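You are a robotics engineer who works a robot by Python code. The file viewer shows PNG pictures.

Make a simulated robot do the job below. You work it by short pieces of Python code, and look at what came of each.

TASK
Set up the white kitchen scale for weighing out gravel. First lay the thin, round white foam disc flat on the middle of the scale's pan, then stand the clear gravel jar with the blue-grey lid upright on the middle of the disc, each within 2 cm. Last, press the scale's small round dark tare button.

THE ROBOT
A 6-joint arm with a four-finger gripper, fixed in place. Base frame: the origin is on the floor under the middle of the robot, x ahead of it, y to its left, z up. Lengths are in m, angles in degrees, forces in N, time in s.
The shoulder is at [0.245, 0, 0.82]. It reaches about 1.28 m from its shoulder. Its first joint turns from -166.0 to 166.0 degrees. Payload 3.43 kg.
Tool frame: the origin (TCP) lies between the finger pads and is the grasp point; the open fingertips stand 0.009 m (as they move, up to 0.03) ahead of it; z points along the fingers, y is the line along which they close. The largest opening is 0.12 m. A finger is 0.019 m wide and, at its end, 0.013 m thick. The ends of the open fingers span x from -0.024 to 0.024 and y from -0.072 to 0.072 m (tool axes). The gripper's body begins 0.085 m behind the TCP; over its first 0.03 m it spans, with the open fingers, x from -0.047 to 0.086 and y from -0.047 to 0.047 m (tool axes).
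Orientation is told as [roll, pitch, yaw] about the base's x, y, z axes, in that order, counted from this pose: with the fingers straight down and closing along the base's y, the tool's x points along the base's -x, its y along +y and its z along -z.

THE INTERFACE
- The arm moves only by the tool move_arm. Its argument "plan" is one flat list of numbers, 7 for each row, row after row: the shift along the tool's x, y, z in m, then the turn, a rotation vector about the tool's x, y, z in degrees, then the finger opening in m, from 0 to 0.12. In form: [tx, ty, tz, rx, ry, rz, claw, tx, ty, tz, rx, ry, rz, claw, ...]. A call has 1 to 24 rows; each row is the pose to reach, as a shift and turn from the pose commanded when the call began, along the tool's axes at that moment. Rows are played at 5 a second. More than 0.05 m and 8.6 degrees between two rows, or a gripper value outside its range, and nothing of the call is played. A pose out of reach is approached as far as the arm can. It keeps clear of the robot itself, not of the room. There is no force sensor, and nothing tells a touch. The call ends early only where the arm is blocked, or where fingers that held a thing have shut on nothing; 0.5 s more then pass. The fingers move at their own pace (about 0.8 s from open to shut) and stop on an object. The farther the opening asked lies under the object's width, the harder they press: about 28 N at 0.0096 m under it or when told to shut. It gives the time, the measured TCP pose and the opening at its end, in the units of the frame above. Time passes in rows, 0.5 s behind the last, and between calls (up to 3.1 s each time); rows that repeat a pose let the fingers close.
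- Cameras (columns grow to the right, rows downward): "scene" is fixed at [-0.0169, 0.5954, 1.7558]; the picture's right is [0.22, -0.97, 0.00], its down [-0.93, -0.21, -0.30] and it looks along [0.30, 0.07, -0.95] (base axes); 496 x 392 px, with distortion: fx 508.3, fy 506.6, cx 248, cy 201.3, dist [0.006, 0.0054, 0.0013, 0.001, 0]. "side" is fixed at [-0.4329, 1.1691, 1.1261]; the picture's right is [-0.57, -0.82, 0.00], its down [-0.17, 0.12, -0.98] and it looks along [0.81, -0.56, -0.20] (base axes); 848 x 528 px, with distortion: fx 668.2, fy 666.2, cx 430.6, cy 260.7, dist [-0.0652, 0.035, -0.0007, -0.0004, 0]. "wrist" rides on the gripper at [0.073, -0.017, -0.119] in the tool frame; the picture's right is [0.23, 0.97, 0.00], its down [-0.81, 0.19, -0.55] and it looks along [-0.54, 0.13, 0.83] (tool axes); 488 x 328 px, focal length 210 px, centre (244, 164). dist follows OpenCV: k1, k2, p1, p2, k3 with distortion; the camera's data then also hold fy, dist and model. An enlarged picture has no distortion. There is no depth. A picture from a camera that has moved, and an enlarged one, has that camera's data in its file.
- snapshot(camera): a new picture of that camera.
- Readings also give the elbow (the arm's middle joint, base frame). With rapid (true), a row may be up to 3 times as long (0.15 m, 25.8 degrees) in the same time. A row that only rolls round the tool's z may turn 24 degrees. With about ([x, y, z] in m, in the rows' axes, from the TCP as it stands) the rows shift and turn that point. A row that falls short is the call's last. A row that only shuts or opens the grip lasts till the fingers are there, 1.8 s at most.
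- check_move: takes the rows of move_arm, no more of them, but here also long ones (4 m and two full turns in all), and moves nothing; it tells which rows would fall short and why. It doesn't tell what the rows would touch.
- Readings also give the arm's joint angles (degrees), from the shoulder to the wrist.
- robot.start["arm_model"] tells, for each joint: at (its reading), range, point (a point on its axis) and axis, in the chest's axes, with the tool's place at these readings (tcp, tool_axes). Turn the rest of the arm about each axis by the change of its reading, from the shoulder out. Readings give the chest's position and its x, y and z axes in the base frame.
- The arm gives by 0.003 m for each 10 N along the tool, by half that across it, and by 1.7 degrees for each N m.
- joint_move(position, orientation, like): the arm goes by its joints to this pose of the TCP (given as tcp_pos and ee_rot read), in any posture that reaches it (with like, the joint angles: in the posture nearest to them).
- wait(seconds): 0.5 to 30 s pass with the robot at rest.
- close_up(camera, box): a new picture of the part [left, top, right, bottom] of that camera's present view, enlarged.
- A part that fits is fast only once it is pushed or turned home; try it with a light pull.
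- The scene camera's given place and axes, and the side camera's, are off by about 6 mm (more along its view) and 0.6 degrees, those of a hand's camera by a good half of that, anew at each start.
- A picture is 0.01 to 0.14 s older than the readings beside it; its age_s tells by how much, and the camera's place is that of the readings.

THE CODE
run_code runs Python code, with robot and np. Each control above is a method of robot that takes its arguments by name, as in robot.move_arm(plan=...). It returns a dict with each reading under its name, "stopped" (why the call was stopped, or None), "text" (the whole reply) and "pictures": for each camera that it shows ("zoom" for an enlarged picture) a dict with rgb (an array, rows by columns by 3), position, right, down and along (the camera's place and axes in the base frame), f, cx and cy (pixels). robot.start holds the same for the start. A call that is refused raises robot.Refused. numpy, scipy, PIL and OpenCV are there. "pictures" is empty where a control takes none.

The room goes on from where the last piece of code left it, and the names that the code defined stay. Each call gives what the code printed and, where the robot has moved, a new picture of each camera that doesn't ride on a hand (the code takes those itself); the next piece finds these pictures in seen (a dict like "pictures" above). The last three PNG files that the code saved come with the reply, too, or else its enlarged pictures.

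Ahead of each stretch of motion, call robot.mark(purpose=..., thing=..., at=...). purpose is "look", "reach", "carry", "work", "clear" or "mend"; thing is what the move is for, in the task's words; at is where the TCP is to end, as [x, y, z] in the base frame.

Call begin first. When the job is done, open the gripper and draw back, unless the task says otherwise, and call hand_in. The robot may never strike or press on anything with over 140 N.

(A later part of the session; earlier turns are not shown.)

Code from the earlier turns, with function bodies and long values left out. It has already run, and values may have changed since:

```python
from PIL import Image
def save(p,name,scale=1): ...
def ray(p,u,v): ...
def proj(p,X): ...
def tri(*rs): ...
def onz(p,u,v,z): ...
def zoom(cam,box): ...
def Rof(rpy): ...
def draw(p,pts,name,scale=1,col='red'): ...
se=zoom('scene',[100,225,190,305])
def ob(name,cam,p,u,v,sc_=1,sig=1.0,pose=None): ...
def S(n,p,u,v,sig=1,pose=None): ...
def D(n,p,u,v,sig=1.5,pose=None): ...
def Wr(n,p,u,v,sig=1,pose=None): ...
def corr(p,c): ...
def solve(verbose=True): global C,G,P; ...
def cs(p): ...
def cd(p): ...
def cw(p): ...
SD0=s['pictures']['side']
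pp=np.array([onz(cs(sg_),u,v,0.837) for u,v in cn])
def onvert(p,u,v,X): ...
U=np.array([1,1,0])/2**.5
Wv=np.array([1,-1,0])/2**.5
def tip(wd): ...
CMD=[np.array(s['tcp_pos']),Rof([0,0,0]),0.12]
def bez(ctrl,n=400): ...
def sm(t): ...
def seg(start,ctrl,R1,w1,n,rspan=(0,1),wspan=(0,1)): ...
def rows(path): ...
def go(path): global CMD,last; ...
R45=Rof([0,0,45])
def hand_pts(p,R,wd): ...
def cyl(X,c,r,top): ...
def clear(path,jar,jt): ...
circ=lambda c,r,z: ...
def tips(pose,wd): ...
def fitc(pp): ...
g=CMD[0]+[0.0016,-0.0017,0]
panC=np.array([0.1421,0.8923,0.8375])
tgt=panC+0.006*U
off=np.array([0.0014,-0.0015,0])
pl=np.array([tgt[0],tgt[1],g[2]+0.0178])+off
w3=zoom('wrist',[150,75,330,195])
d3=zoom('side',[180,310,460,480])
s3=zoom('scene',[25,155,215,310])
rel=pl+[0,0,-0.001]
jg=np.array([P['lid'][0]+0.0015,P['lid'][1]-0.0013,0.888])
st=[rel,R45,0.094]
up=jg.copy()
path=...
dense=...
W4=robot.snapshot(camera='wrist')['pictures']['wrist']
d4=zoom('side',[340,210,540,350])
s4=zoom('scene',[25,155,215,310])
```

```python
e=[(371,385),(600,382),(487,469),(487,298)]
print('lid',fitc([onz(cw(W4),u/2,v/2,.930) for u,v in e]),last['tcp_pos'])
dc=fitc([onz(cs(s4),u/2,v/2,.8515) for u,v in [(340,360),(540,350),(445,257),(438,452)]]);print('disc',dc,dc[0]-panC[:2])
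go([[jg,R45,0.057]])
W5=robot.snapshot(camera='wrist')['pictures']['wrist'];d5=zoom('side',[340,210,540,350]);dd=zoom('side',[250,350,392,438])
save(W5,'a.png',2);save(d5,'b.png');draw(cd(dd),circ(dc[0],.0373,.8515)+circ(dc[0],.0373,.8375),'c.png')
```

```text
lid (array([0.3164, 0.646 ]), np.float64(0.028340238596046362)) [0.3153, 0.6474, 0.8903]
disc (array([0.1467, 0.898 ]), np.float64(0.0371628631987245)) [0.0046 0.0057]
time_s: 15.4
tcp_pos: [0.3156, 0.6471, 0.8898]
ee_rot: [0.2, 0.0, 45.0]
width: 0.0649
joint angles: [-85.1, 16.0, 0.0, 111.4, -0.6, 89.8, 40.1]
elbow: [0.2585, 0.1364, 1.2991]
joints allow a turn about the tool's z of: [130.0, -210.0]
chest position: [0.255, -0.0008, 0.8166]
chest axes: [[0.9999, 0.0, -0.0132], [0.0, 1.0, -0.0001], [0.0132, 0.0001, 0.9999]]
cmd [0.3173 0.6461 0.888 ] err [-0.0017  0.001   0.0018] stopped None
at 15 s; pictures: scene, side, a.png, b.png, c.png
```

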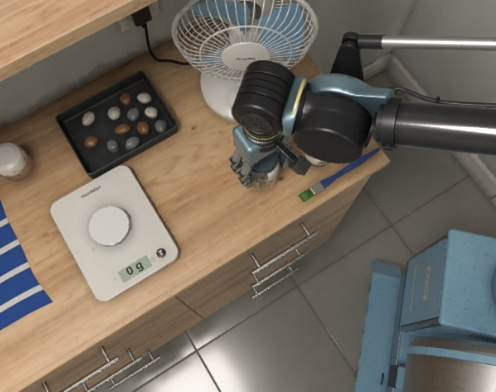

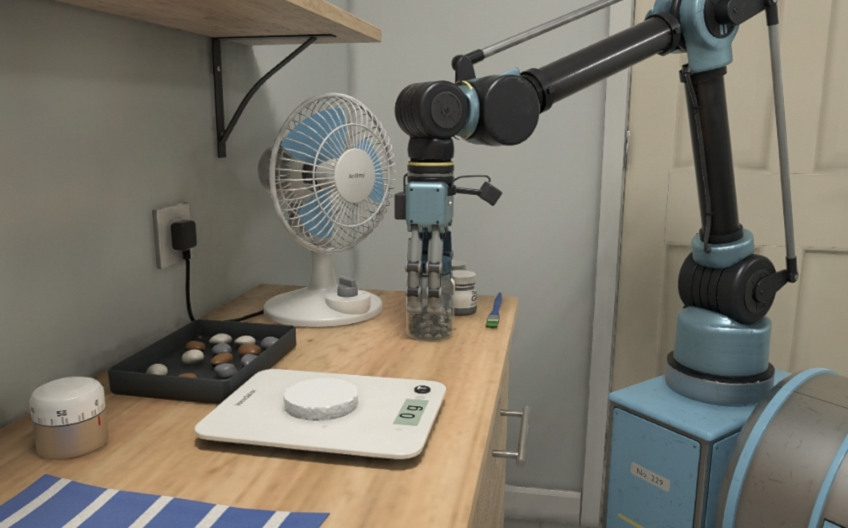

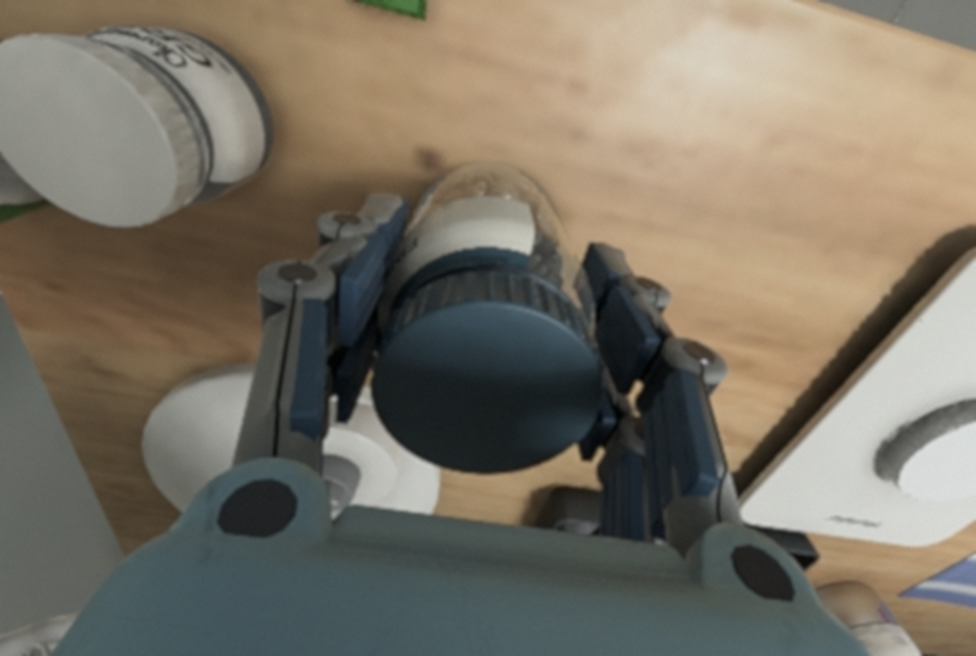

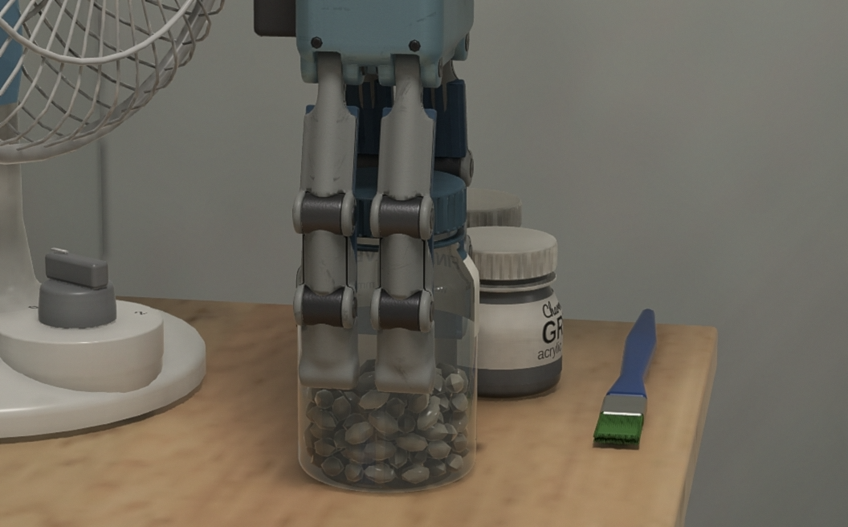

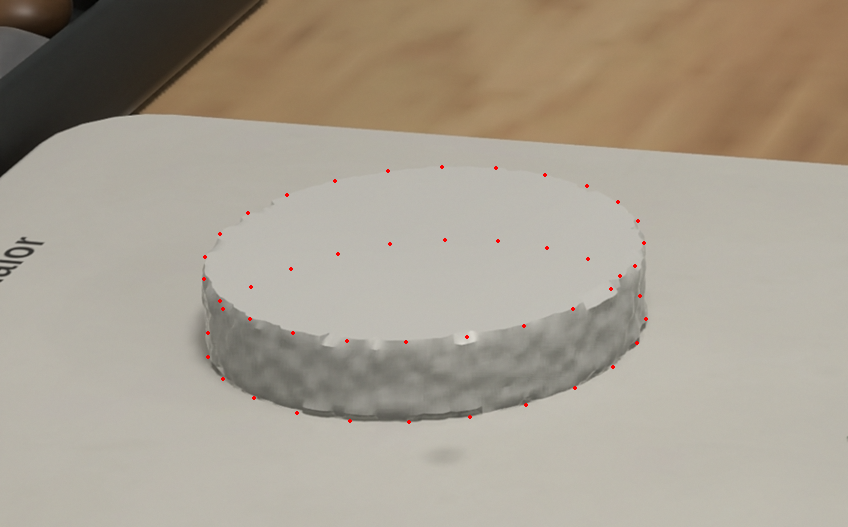

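```python
jp=np.array([0.1477,0.8956,0.9177])
path=seg(CMD,[jg+[0,0,0.05],jg+[-0.03,0.02,0.08],jp+[0.0,-0.03,0.04],jp+[0,0,0.04],jp+[0,0,0.02],jp],R45,0.057,17)
clear(path,[9,9,0],0)
for r in path: print(round(float(np.linalg.norm((r[0]-jp)[:2])),3),round(r[0][2]-jp[2],3),end=' | ')
assert all(r[0][2]-jp[2]>0.015 for r in path if 0.01<np.linalg.norm((r[0]-jp)[:2])<0.2) and max(r[0][2] for r in path)<0.96
robot.mark(purpose='carry',thing='clear gravel jar',at=[float(x) for x in jp])
go(path)
W6=robot.snapshot(camera='wrist')['pictures']['wrist'];d6=zoom('side',[170,250,480,470]);dd=zoom('side',[250,350,392,438])
save(W6,'a.png',2);save(d6,'b.png');draw(cd(dd),circ(dc[0],.0373,.8515),'c.png')
```

```text
[0.3172 0.6462 0.8915] w 0.057 jar 12.007 paint 0.041 wrist-shelf 0.171 fan 0.031
[0.3161 0.6471 0.9013] w 0.057 jar 12.008 paint 0.046 wrist-shelf 0.165 fan 0.032
[0.3114 0.6519 0.9151] w 0.057 jar 12.009 paint 0.056 wrist-shelf 0.157 fan 0.036
[0.3012 0.6634 0.928 ] w 0.057 jar 12.009 paint 0.073 wrist-shelf 0.149 fan 0.041
[0.2873 0.6805 0.9376] w 0.057 jar 12.008 paint 0.097 wrist-shelf 0.143 fan 0.048
[0.2713 0.7013 0.9444] w 0.057 jar 12.006 paint 0.124 wrist-shelf 0.137 fan 0.059
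[0.2542 0.7245 0.9492] w 0.057 jar 12.003 paint 0.153 wrist-shelf 0.131 fan 0.074
[0.2366 0.7492 0.9523] w 0.057 jar 11.999 paint 0.183 wrist-shelf 0.125 fan 0.093
[0.2191 0.7746 0.9541] w 0.057 jar 11.994 paint 0.213 wrist-shelf 0.119 fan 0.114
[0.2023 0.8    0.9547] w 0.057 jar 11.989 paint 0.243 wrist-shelf 0.114 fan 0.137
[0.1866 0.8246 0.9541] w 0.057 jar 11.984 paint 0.271 wrist-shelf 0.108 fan 0.159
[0.1725 0.8477 0.9522] w 0.057 jar 11.978 paint 0.296 wrist-shelf 0.103 fan 0.181
[0.1607 0.8684 0.9487] w 0.057 jar 11.973 paint 0.318 wrist-shelf 0.100 fan 0.200
[0.1519 0.8853 0.9424] w 0.057 jar 11.967 paint 0.336 wrist-shelf 0.099 fan 0.216
[0.148  0.8945 0.931 ] w 0.057 jar 11.963 paint 0.343 wrist-shelf 0.103 fan 0.224
[0.1477 0.8956 0.9212] w 0.057 jar 11.961 paint 0.343 wrist-shelf 0.110 fan 0.225
[0.1477 0.8956 0.9177] w 0.057 jar 11.961 paint 0.343 wrist-shelf 0.112 fan 0.225
max step 0.030923660746544915
0.302 -0.026 | 0.3 -0.016 | 0.294 -0.003 | 0.278 0.01 | 0.256 0.02 | 0.23 0.027 | 0.202 0.031 | 0.171 0.035 | 0.141 0.036 | 0.11 0.037 | 0.081 0.036 | 0.054 0.035 | 0.03 0.031 | 0.011 0.025 | 0.001 0.013 | 0.0 0.003 | 0.0 0.0 | time_s: 19.1
tcp_pos: [0.146, 0.8968, 0.9217]
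ee_rot: [0.1, 0.0, 45.0]
width: 0.0649
joint angles: [-97.3, 46.5, 0.0, 89.4, -0.7, 90.0, 52.3]
elbow: [0.1986, 0.36, 1.1646]
joints allow a turn about the tool's z of: [120.0, -220.0]
chest position: [0.255, -0.0008, 0.8166]
chest axes: [[0.9999, 0.0, -0.0132], [0.0, 1.0, -0.0001], [0.0132, 0.0001, 0.9999]]
cmd [0.1477 0.8956 0.9177] err [-0.0017  0.0012  0.004 ] stopped None
at 19 s; pictures: scene, side, a.png, b.png, c.png
```

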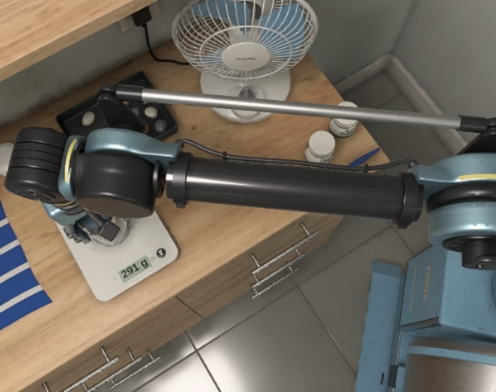

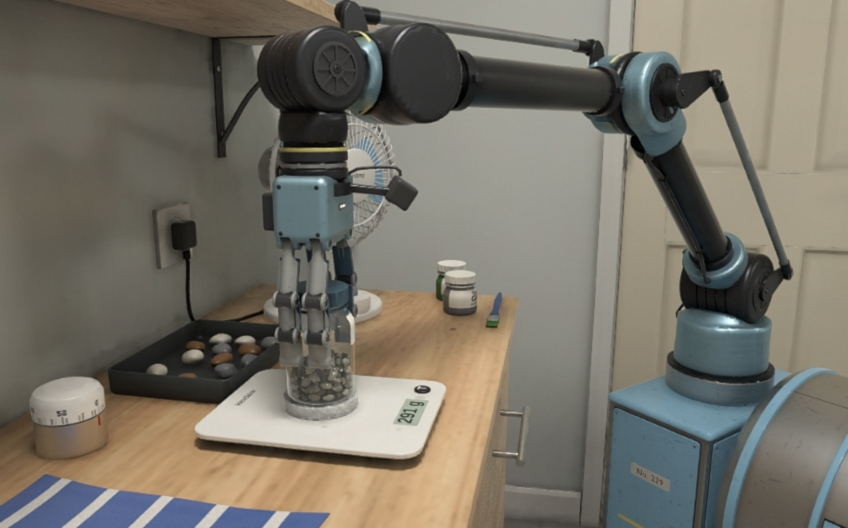

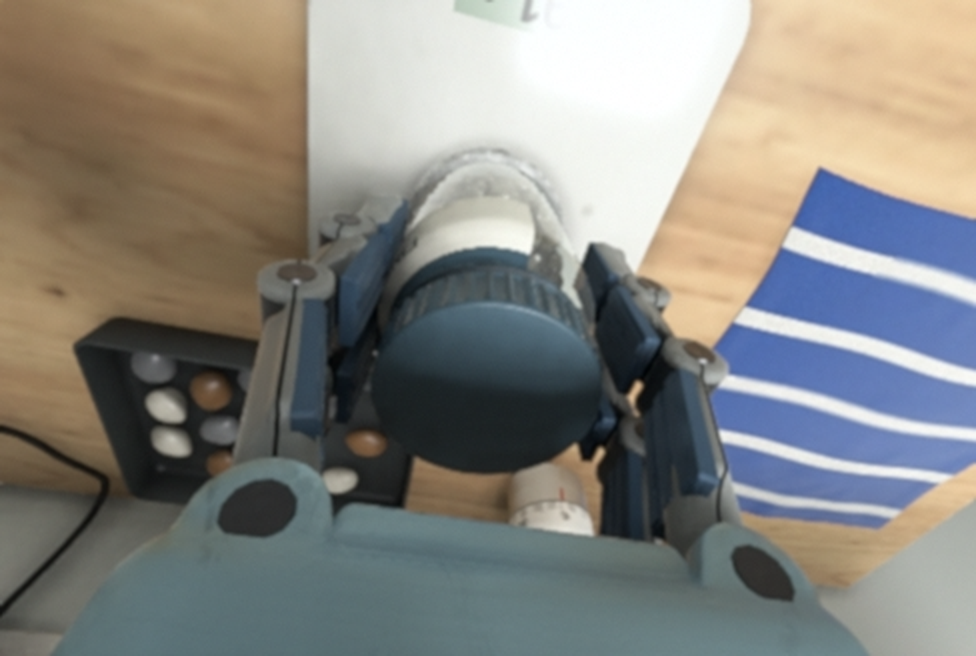

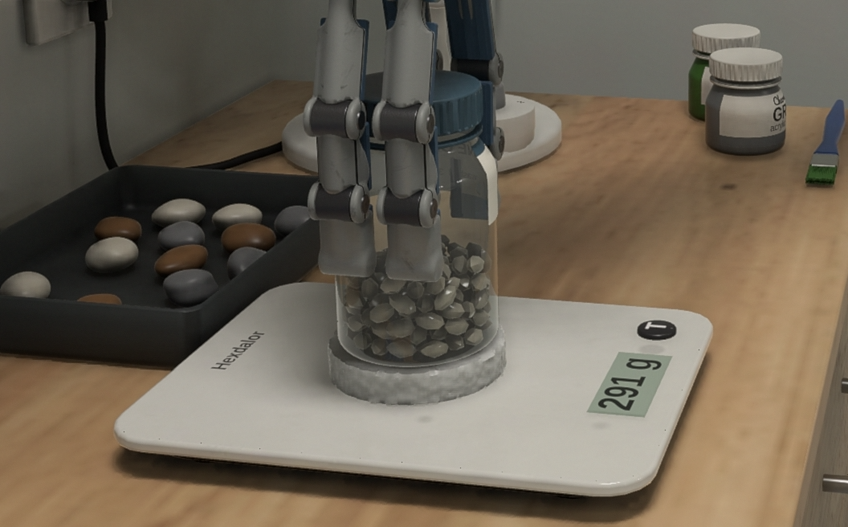

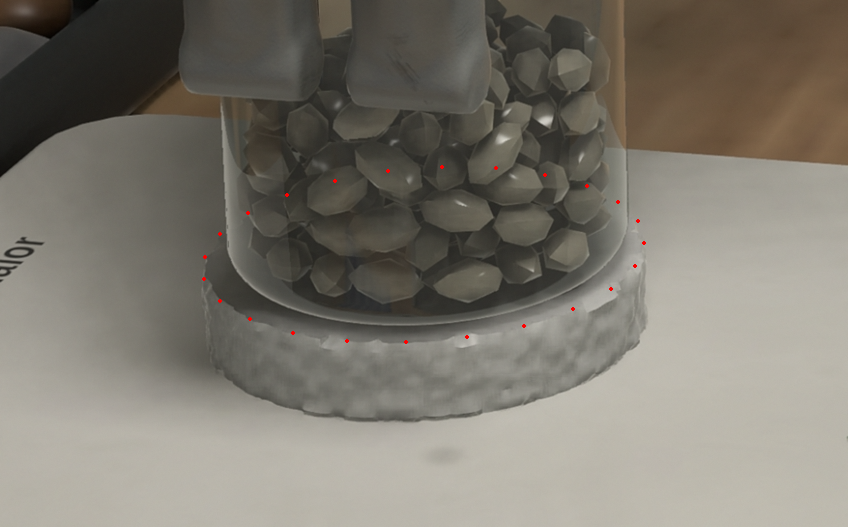

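```python
btn=onz(cs(se),652/2,270/2,0.8402);print('button',btn)
jarP=np.array([0.1465,0.8977,0.962])
hov=btn-0.0142*U+[0.0011,-0.002,0];hov[2]=0.876
st=[jp,R45,0.094]
ctrl=[jp-0.06*U,jp-0.11*U+[0,0,0.003],jp-0.115*U+0.01*Wv,hov+[0,0,0.035],hov]
path=seg(st,ctrl,R45,0.094,12)
for r in path:
    if (jp-r[0])@U>0.085: r[2]=0.0
chk=[[r[0],r[1],wd] for r in path for wd in ([0.094] if r[2]>0 else [0.094,0.06,0.03,0.0])]
mc=min(min(cyl(hand_pts(r[0]+[-.001,.002,.004],r[1],r[2]),jarP,.0295,.962),cyl(hand_pts(r[0]+[-.001,.002,.004],r[1],r[2]),jarP,.034,.93)) for r in chk)
for r in path: print(round((r[0]-jp)@U,3),round((r[0]-jp)@Wv,3),round(r[0][2],3),r[2])
print('min clearance',mc);assert mc>0.011
robot.mark(purpose='clear',thing='clear gravel jar',at=[float(x) for x in jp])
go([st]);assert last['width']>0.088
robot.mark(purpose='reach',thing='tare button',at=[float(x) for x in hov])
go(path)
pose7=(np.array(last['tcp_pos']),Rof(last['ee_rot']))
w7=zoom('wrist',[170,70,320,170]);d7=zoom('side',[350,340,492,428]);d8=zoom('side',[170,250,480,470])
draw(cw(w7),[btn],'a.png',2);draw(cd(d7),[btn]+tips(pose7,last['width']),'b.png');save(d8,'c.png')
```

```text
button [0.1201 0.7922 0.8402]
-0.003 0.0 0.918 0.094
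-0.012 0.0 0.918 0.094
-0.026 0.0 0.918 0.094
-0.043 0.0 0.918 0.094
-0.063 0.002 0.918 0.094
-0.083 0.005 0.918 0.094
-0.101 0.015 0.916 0.0
-0.108 0.032 0.909 0.0
-0.109 0.046 0.899 0.0
-0.108 0.053 0.888 0.0
-0.108 0.056 0.879 0.0
-0.108 0.056 0.876 0.0
min clearance 0.012721552744492978
time_s: 19.9
tcp_pos: [0.146, 0.8965, 0.9212]
ee_rot: [0.2, 0.0, 45.0]
width: 0.0935
joint angles: [-97.3, 46.5, 0.0, 89.6, -0.6, 89.9, 52.3]
elbow: [0.1964, 0.358, 1.1646]
joints allow a turn about the tool's z of: [120.0, -220.0]
chest position: [0.255, -0.0008, 0.8166]
chest axes: [[0.9999, 0.0, -0.0132], [0.0, 1.0, -0.0001], [0.0132, 0.0001, 0.9999]]
cmd [0.1477 0.8956 0.9177] err [-0.0017  0.0009  0.0035] stopped None
time_s: 22.6
tcp_pos: [0.1076, 0.7801, 0.8778]
ee_rot: [0.2, -0.2, 45.0]
width: 0.0
joint angles: [-101.0, 32.5, 0.0, 105.4, -0.8, 89.9, 56.0]
elbow: [0.1971, 0.2632, 1.2384]
joints allow a turn about the tool's z of: [110.0, -220.0]
chest position: [0.255, -0.0008, 0.8166]
chest axes: [[0.9999, 0.0, -0.0132], [0.0, 1.0, -0.0001], [0.0132, 0.0001, 0.9999]]
cmd [0.1111 0.7801 0.876 ] err [-0.0035 -0.      0.0018] stopped None
at 23 s; pictures: scene, side, a.png, b.png, c.png
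```

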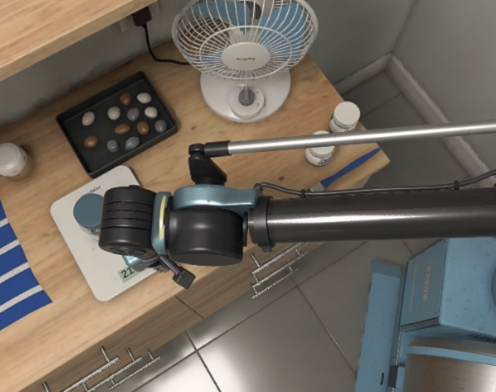

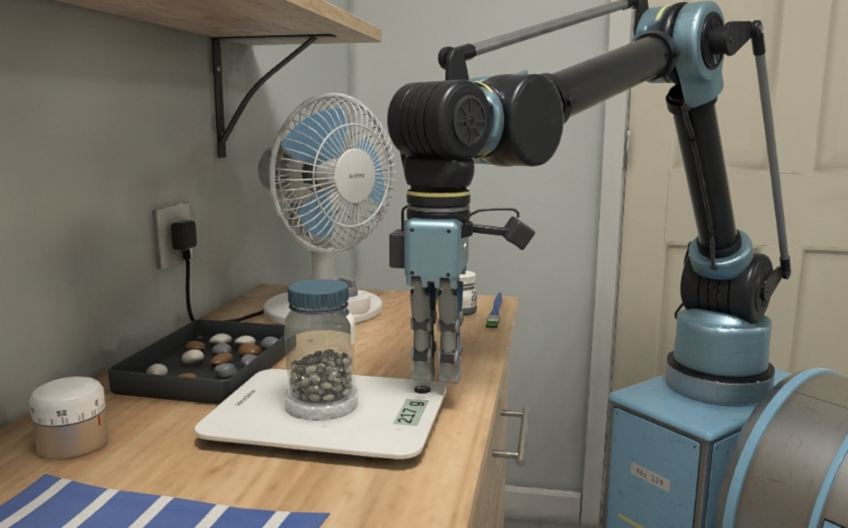

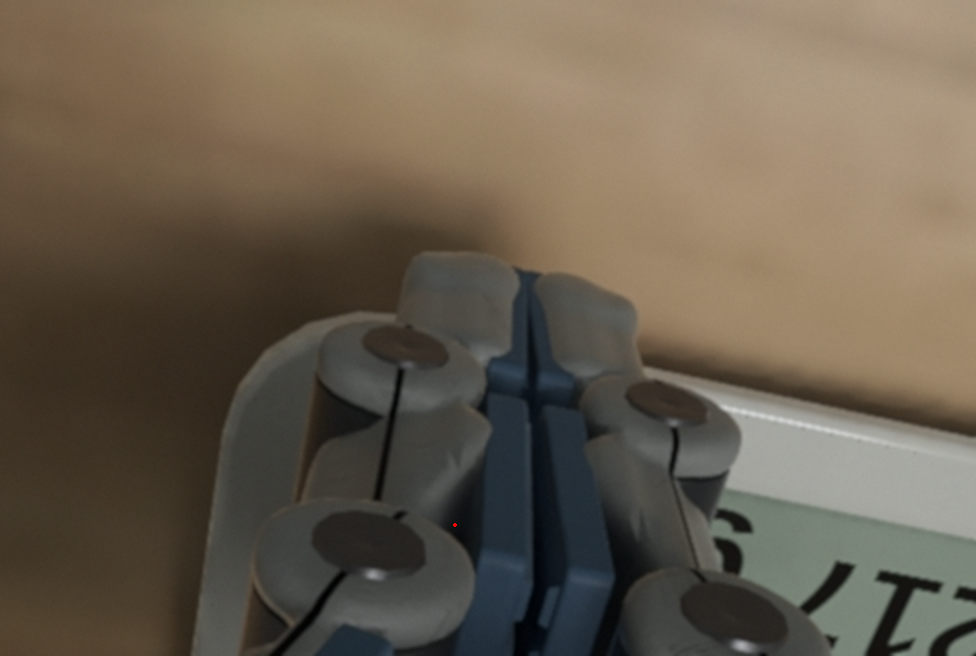

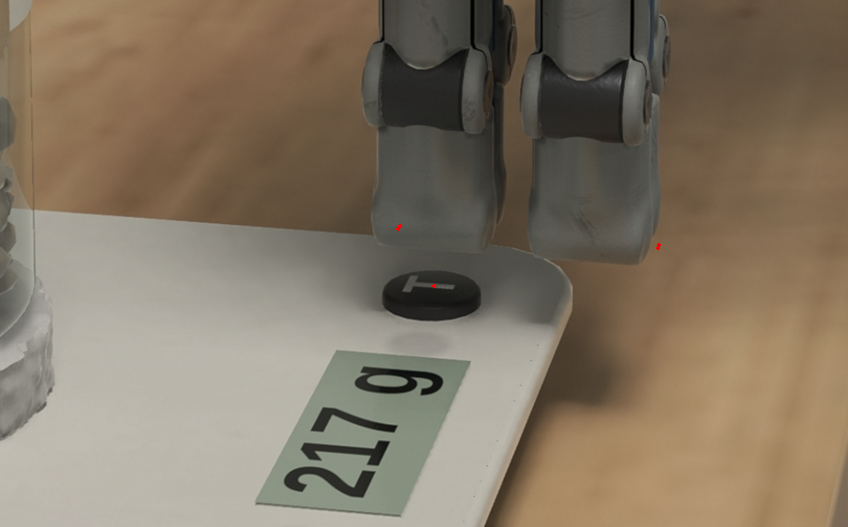

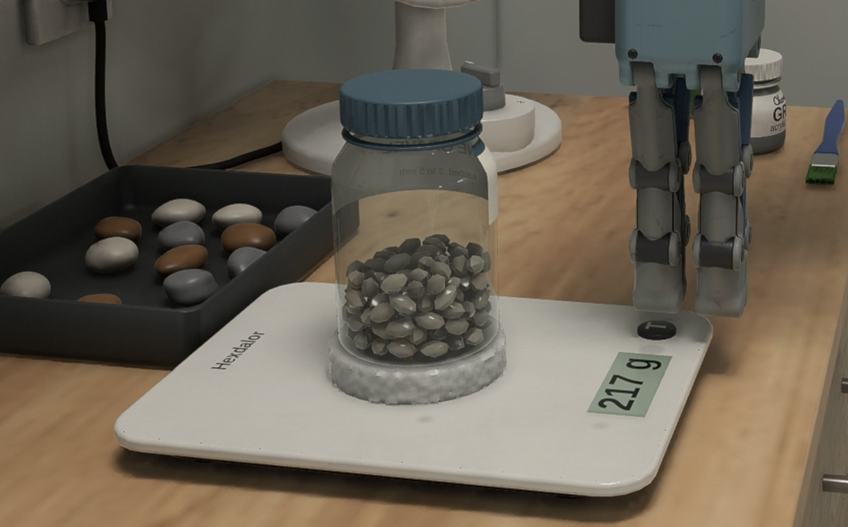

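```python
h=hov+0.002*U
pr=h+[0,0,-0.0147]
robot.mark(purpose='work',thing='tare button',at=[float(x) for x in pr])
path=[[h+[0,0,z],R45,0.0] for z in(-0.004,-0.009,-0.0125,-0.0147,-0.0147,-0.0147,-0.008,0.004)]
go(path)
d7=zoom('side',[350,340,492,428]);d8=zoom('side',[170,250,480,470])
save(d7,'b.png');save(d8,'c.png')
```

```text
time_s: 24.8
tcp_pos: [0.1126, 0.7811, 0.8821]
ee_rot: [0.1, -0.2, 45.0]
width: 0.0
joint angles: [-100.7, 32.6, 0.0, 104.8, -0.8, 89.9, 55.8]
elbow: [0.1955, 0.2622, 1.2389]
joints allow a turn about the tool's z of: [110.0, -220.0]
chest position: [0.255, -0.0008, 0.8166]
chest axes: [[0.9999, 0.0, -0.0132], [0.0, 1.0, -0.0001], [0.0132, 0.0001, 0.9999]]
cmd [0.1125 0.7815 0.88  ] err [ 0.0001 -0.0004  0.0021] stopped None
at 25 s; pictures: scene, side, b.png, c.png
```

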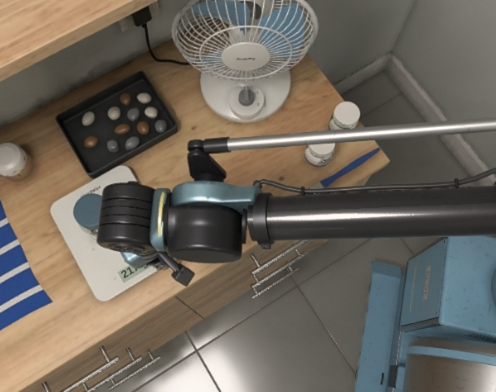

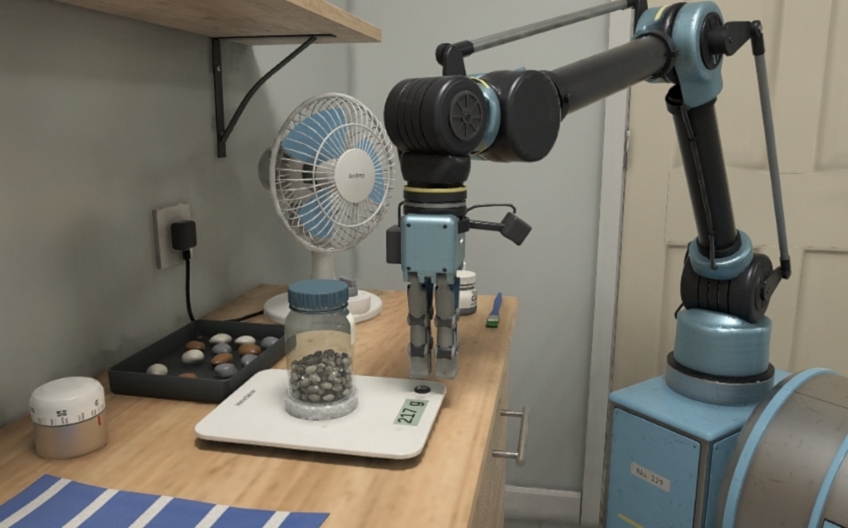

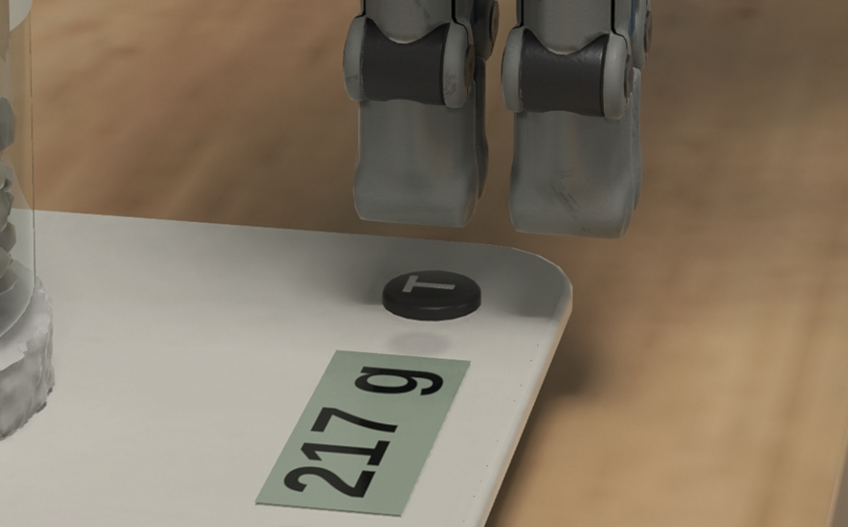

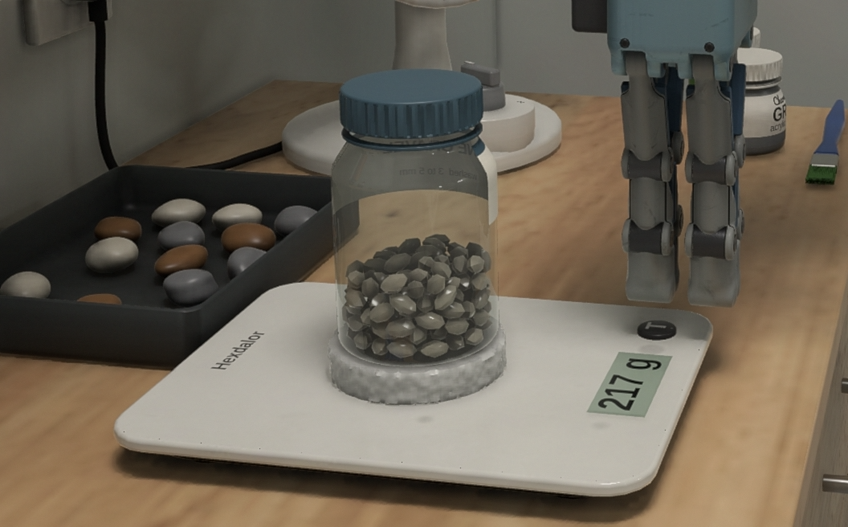

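```python
r=robot.wait(seconds=1.0);print(r['text'])
d7=zoom('side',[350,340,492,428]);w7=zoom('wrist',[150,60,390,220])
pose8=(np.array(r['tcp_pos']),Rof(r['ee_rot']))
draw(cd(d7),[btn]+tips(pose8,0),'b.png');draw(cw(w7),[btn,P['dA'],P['dB'],P['dC'],P['dD']]+tips(pose8,0)+list(pp[::6]),'a.png',2)
```

```text
time_s: 25.8
tcp_pos: [0.1125, 0.781, 0.8821]
ee_rot: [0.1, -0.2, 45.0]
width: 0.0
joint angles: [-100.7, 32.5, 0.0, 104.8, -0.8, 89.9, 55.8]
elbow: [0.1955, 0.2622, 1.2389]
chest position: [0.255, -0.0008, 0.8166]
chest axes: [[0.9999, 0.0, -0.0132], [0.0, 1.0, -0.0001], [0.0132, 0.0001, 0.9999]]
at 26 s; pictures: scene, side, b.png, a.png
```

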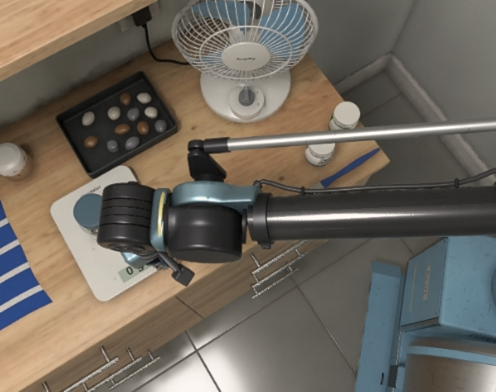

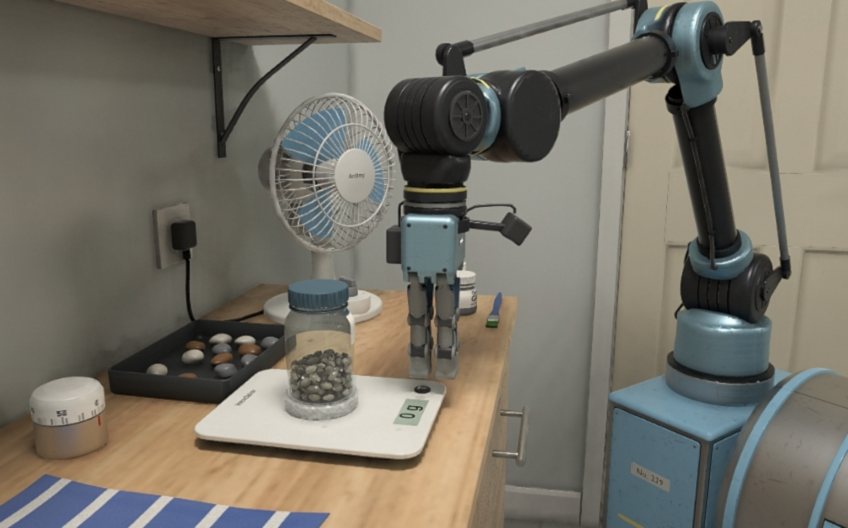

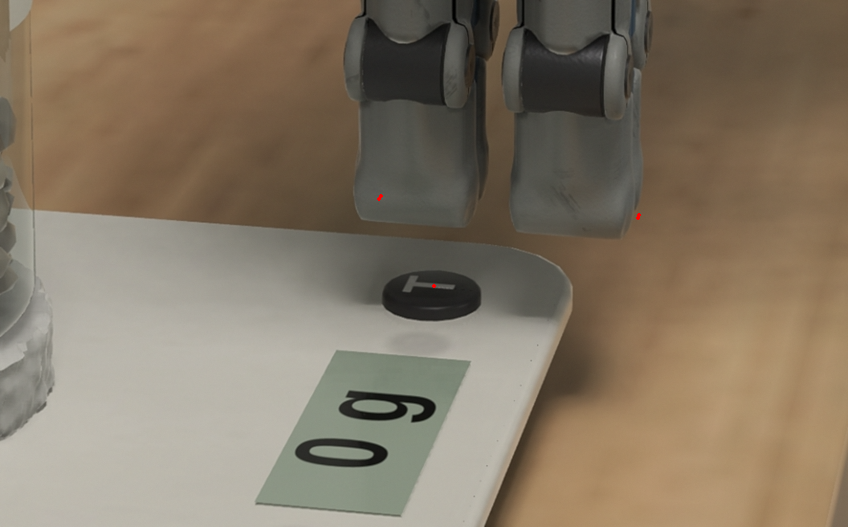

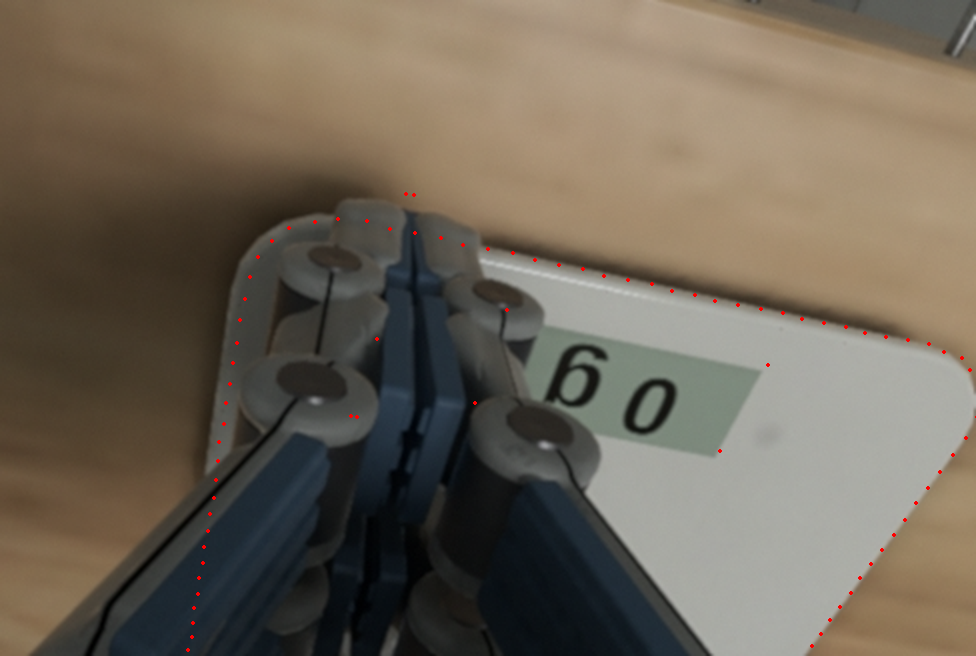

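```python
end=np.array([0.12,0.62,1.02])
robot.mark(purpose='clear',thing='tare button',at=[float(x) for x in end])
path=seg(CMD,[CMD[0]+[-0.005,-0.02,0.05],end],R45,0.12,9,wspan=(0.3,0.9))
go(path)
s9=zoom('scene',[25,155,215,310]);d9=zoom('side',[170,250,480,470])
draw(cs(s9),list(pp[::10])+circ(dc[0],.029,.962),'a.png',2);draw(cd(d9),circ(dc[0],.029,.962)+circ(dc[0],.0373,.8515),'b.png')
Image.fromarray((np.asarray(SD0['rgb'])/2+np.asarray(robot.snapshot(camera='side')['pictures']['side']['rgb'])/2).astype(np.uint8)).save('c.png')
```

```text
time_s: 28.5
tcp_pos: [0.1192, 0.6212, 1.0232]
ee_rot: [0.2, -0.1, 45.0]
width: 0.1196
joint angles: [-102.9, 11.2, 0.0, 95.4, -0.7, 90.0, 57.9]
elbow: [0.2247, 0.0963, 1.3072]
joints allow a turn about the tool's z of: [110.0, -220.0]
chest position: [0.255, -0.0008, 0.8166]
chest axes: [[0.9999, 0.0, -0.0132], [0.0, 1.0, -0.0001], [0.0132, 0.0001, 0.9999]]
cmd [0.12 0.62 1.02] err [-0.0008  0.0012  0.0032] stopped None
at 29 s; pictures: scene, side, a.png, b.png, c.png
```

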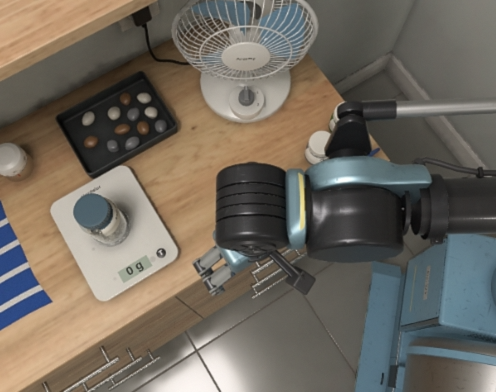

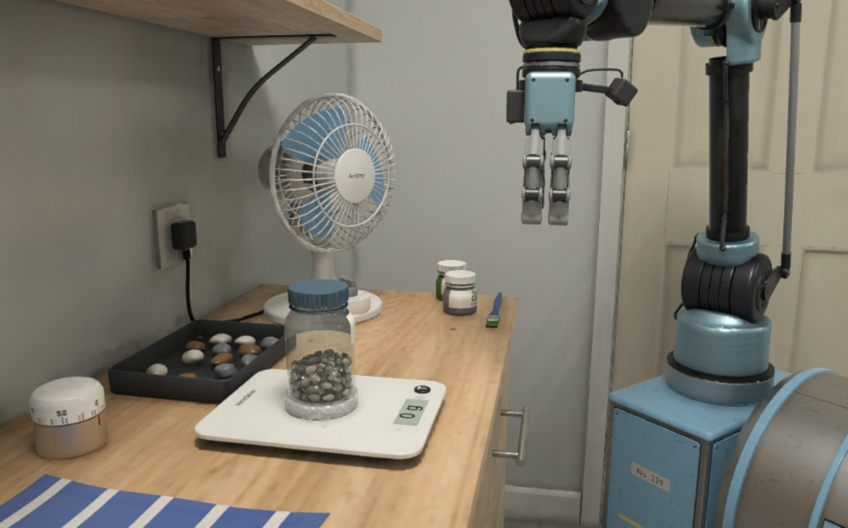

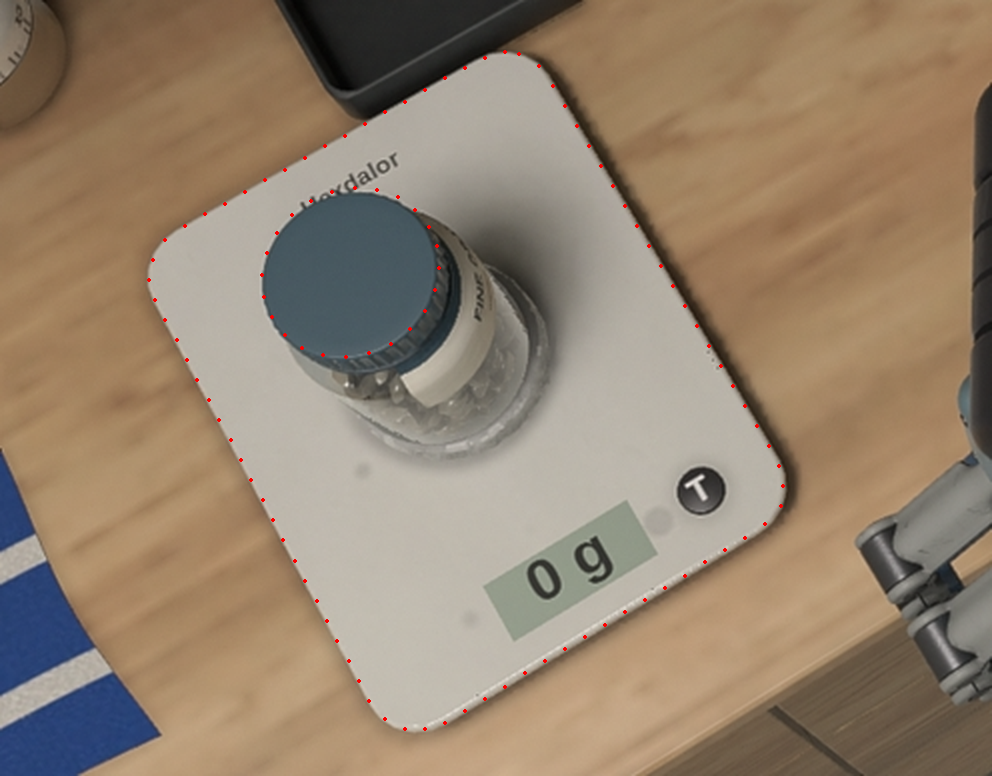

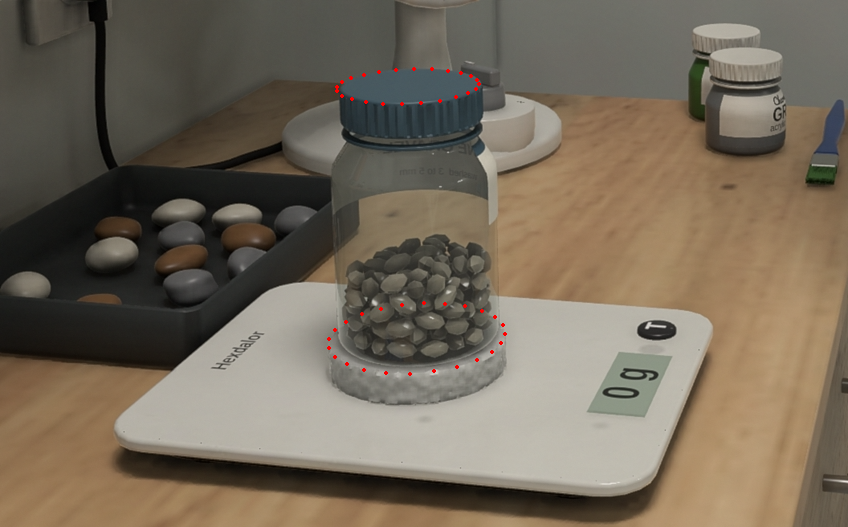

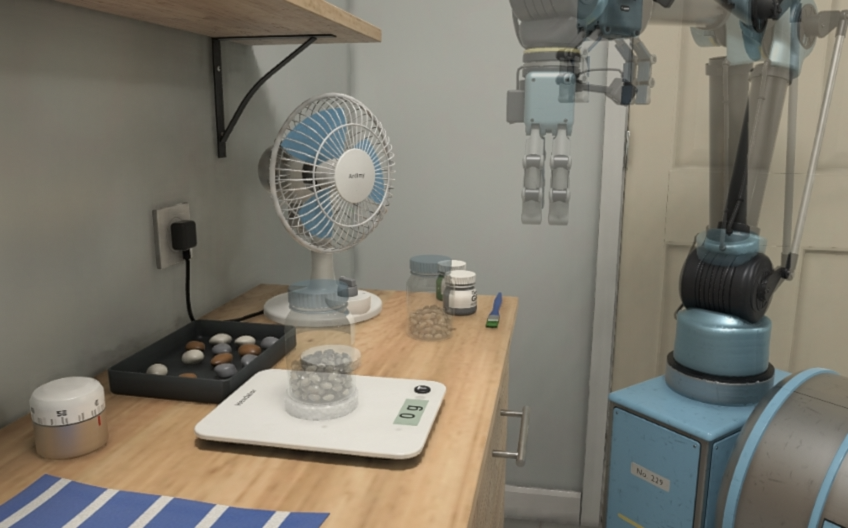

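Request:
hand_in()

```text
Handed in.
```

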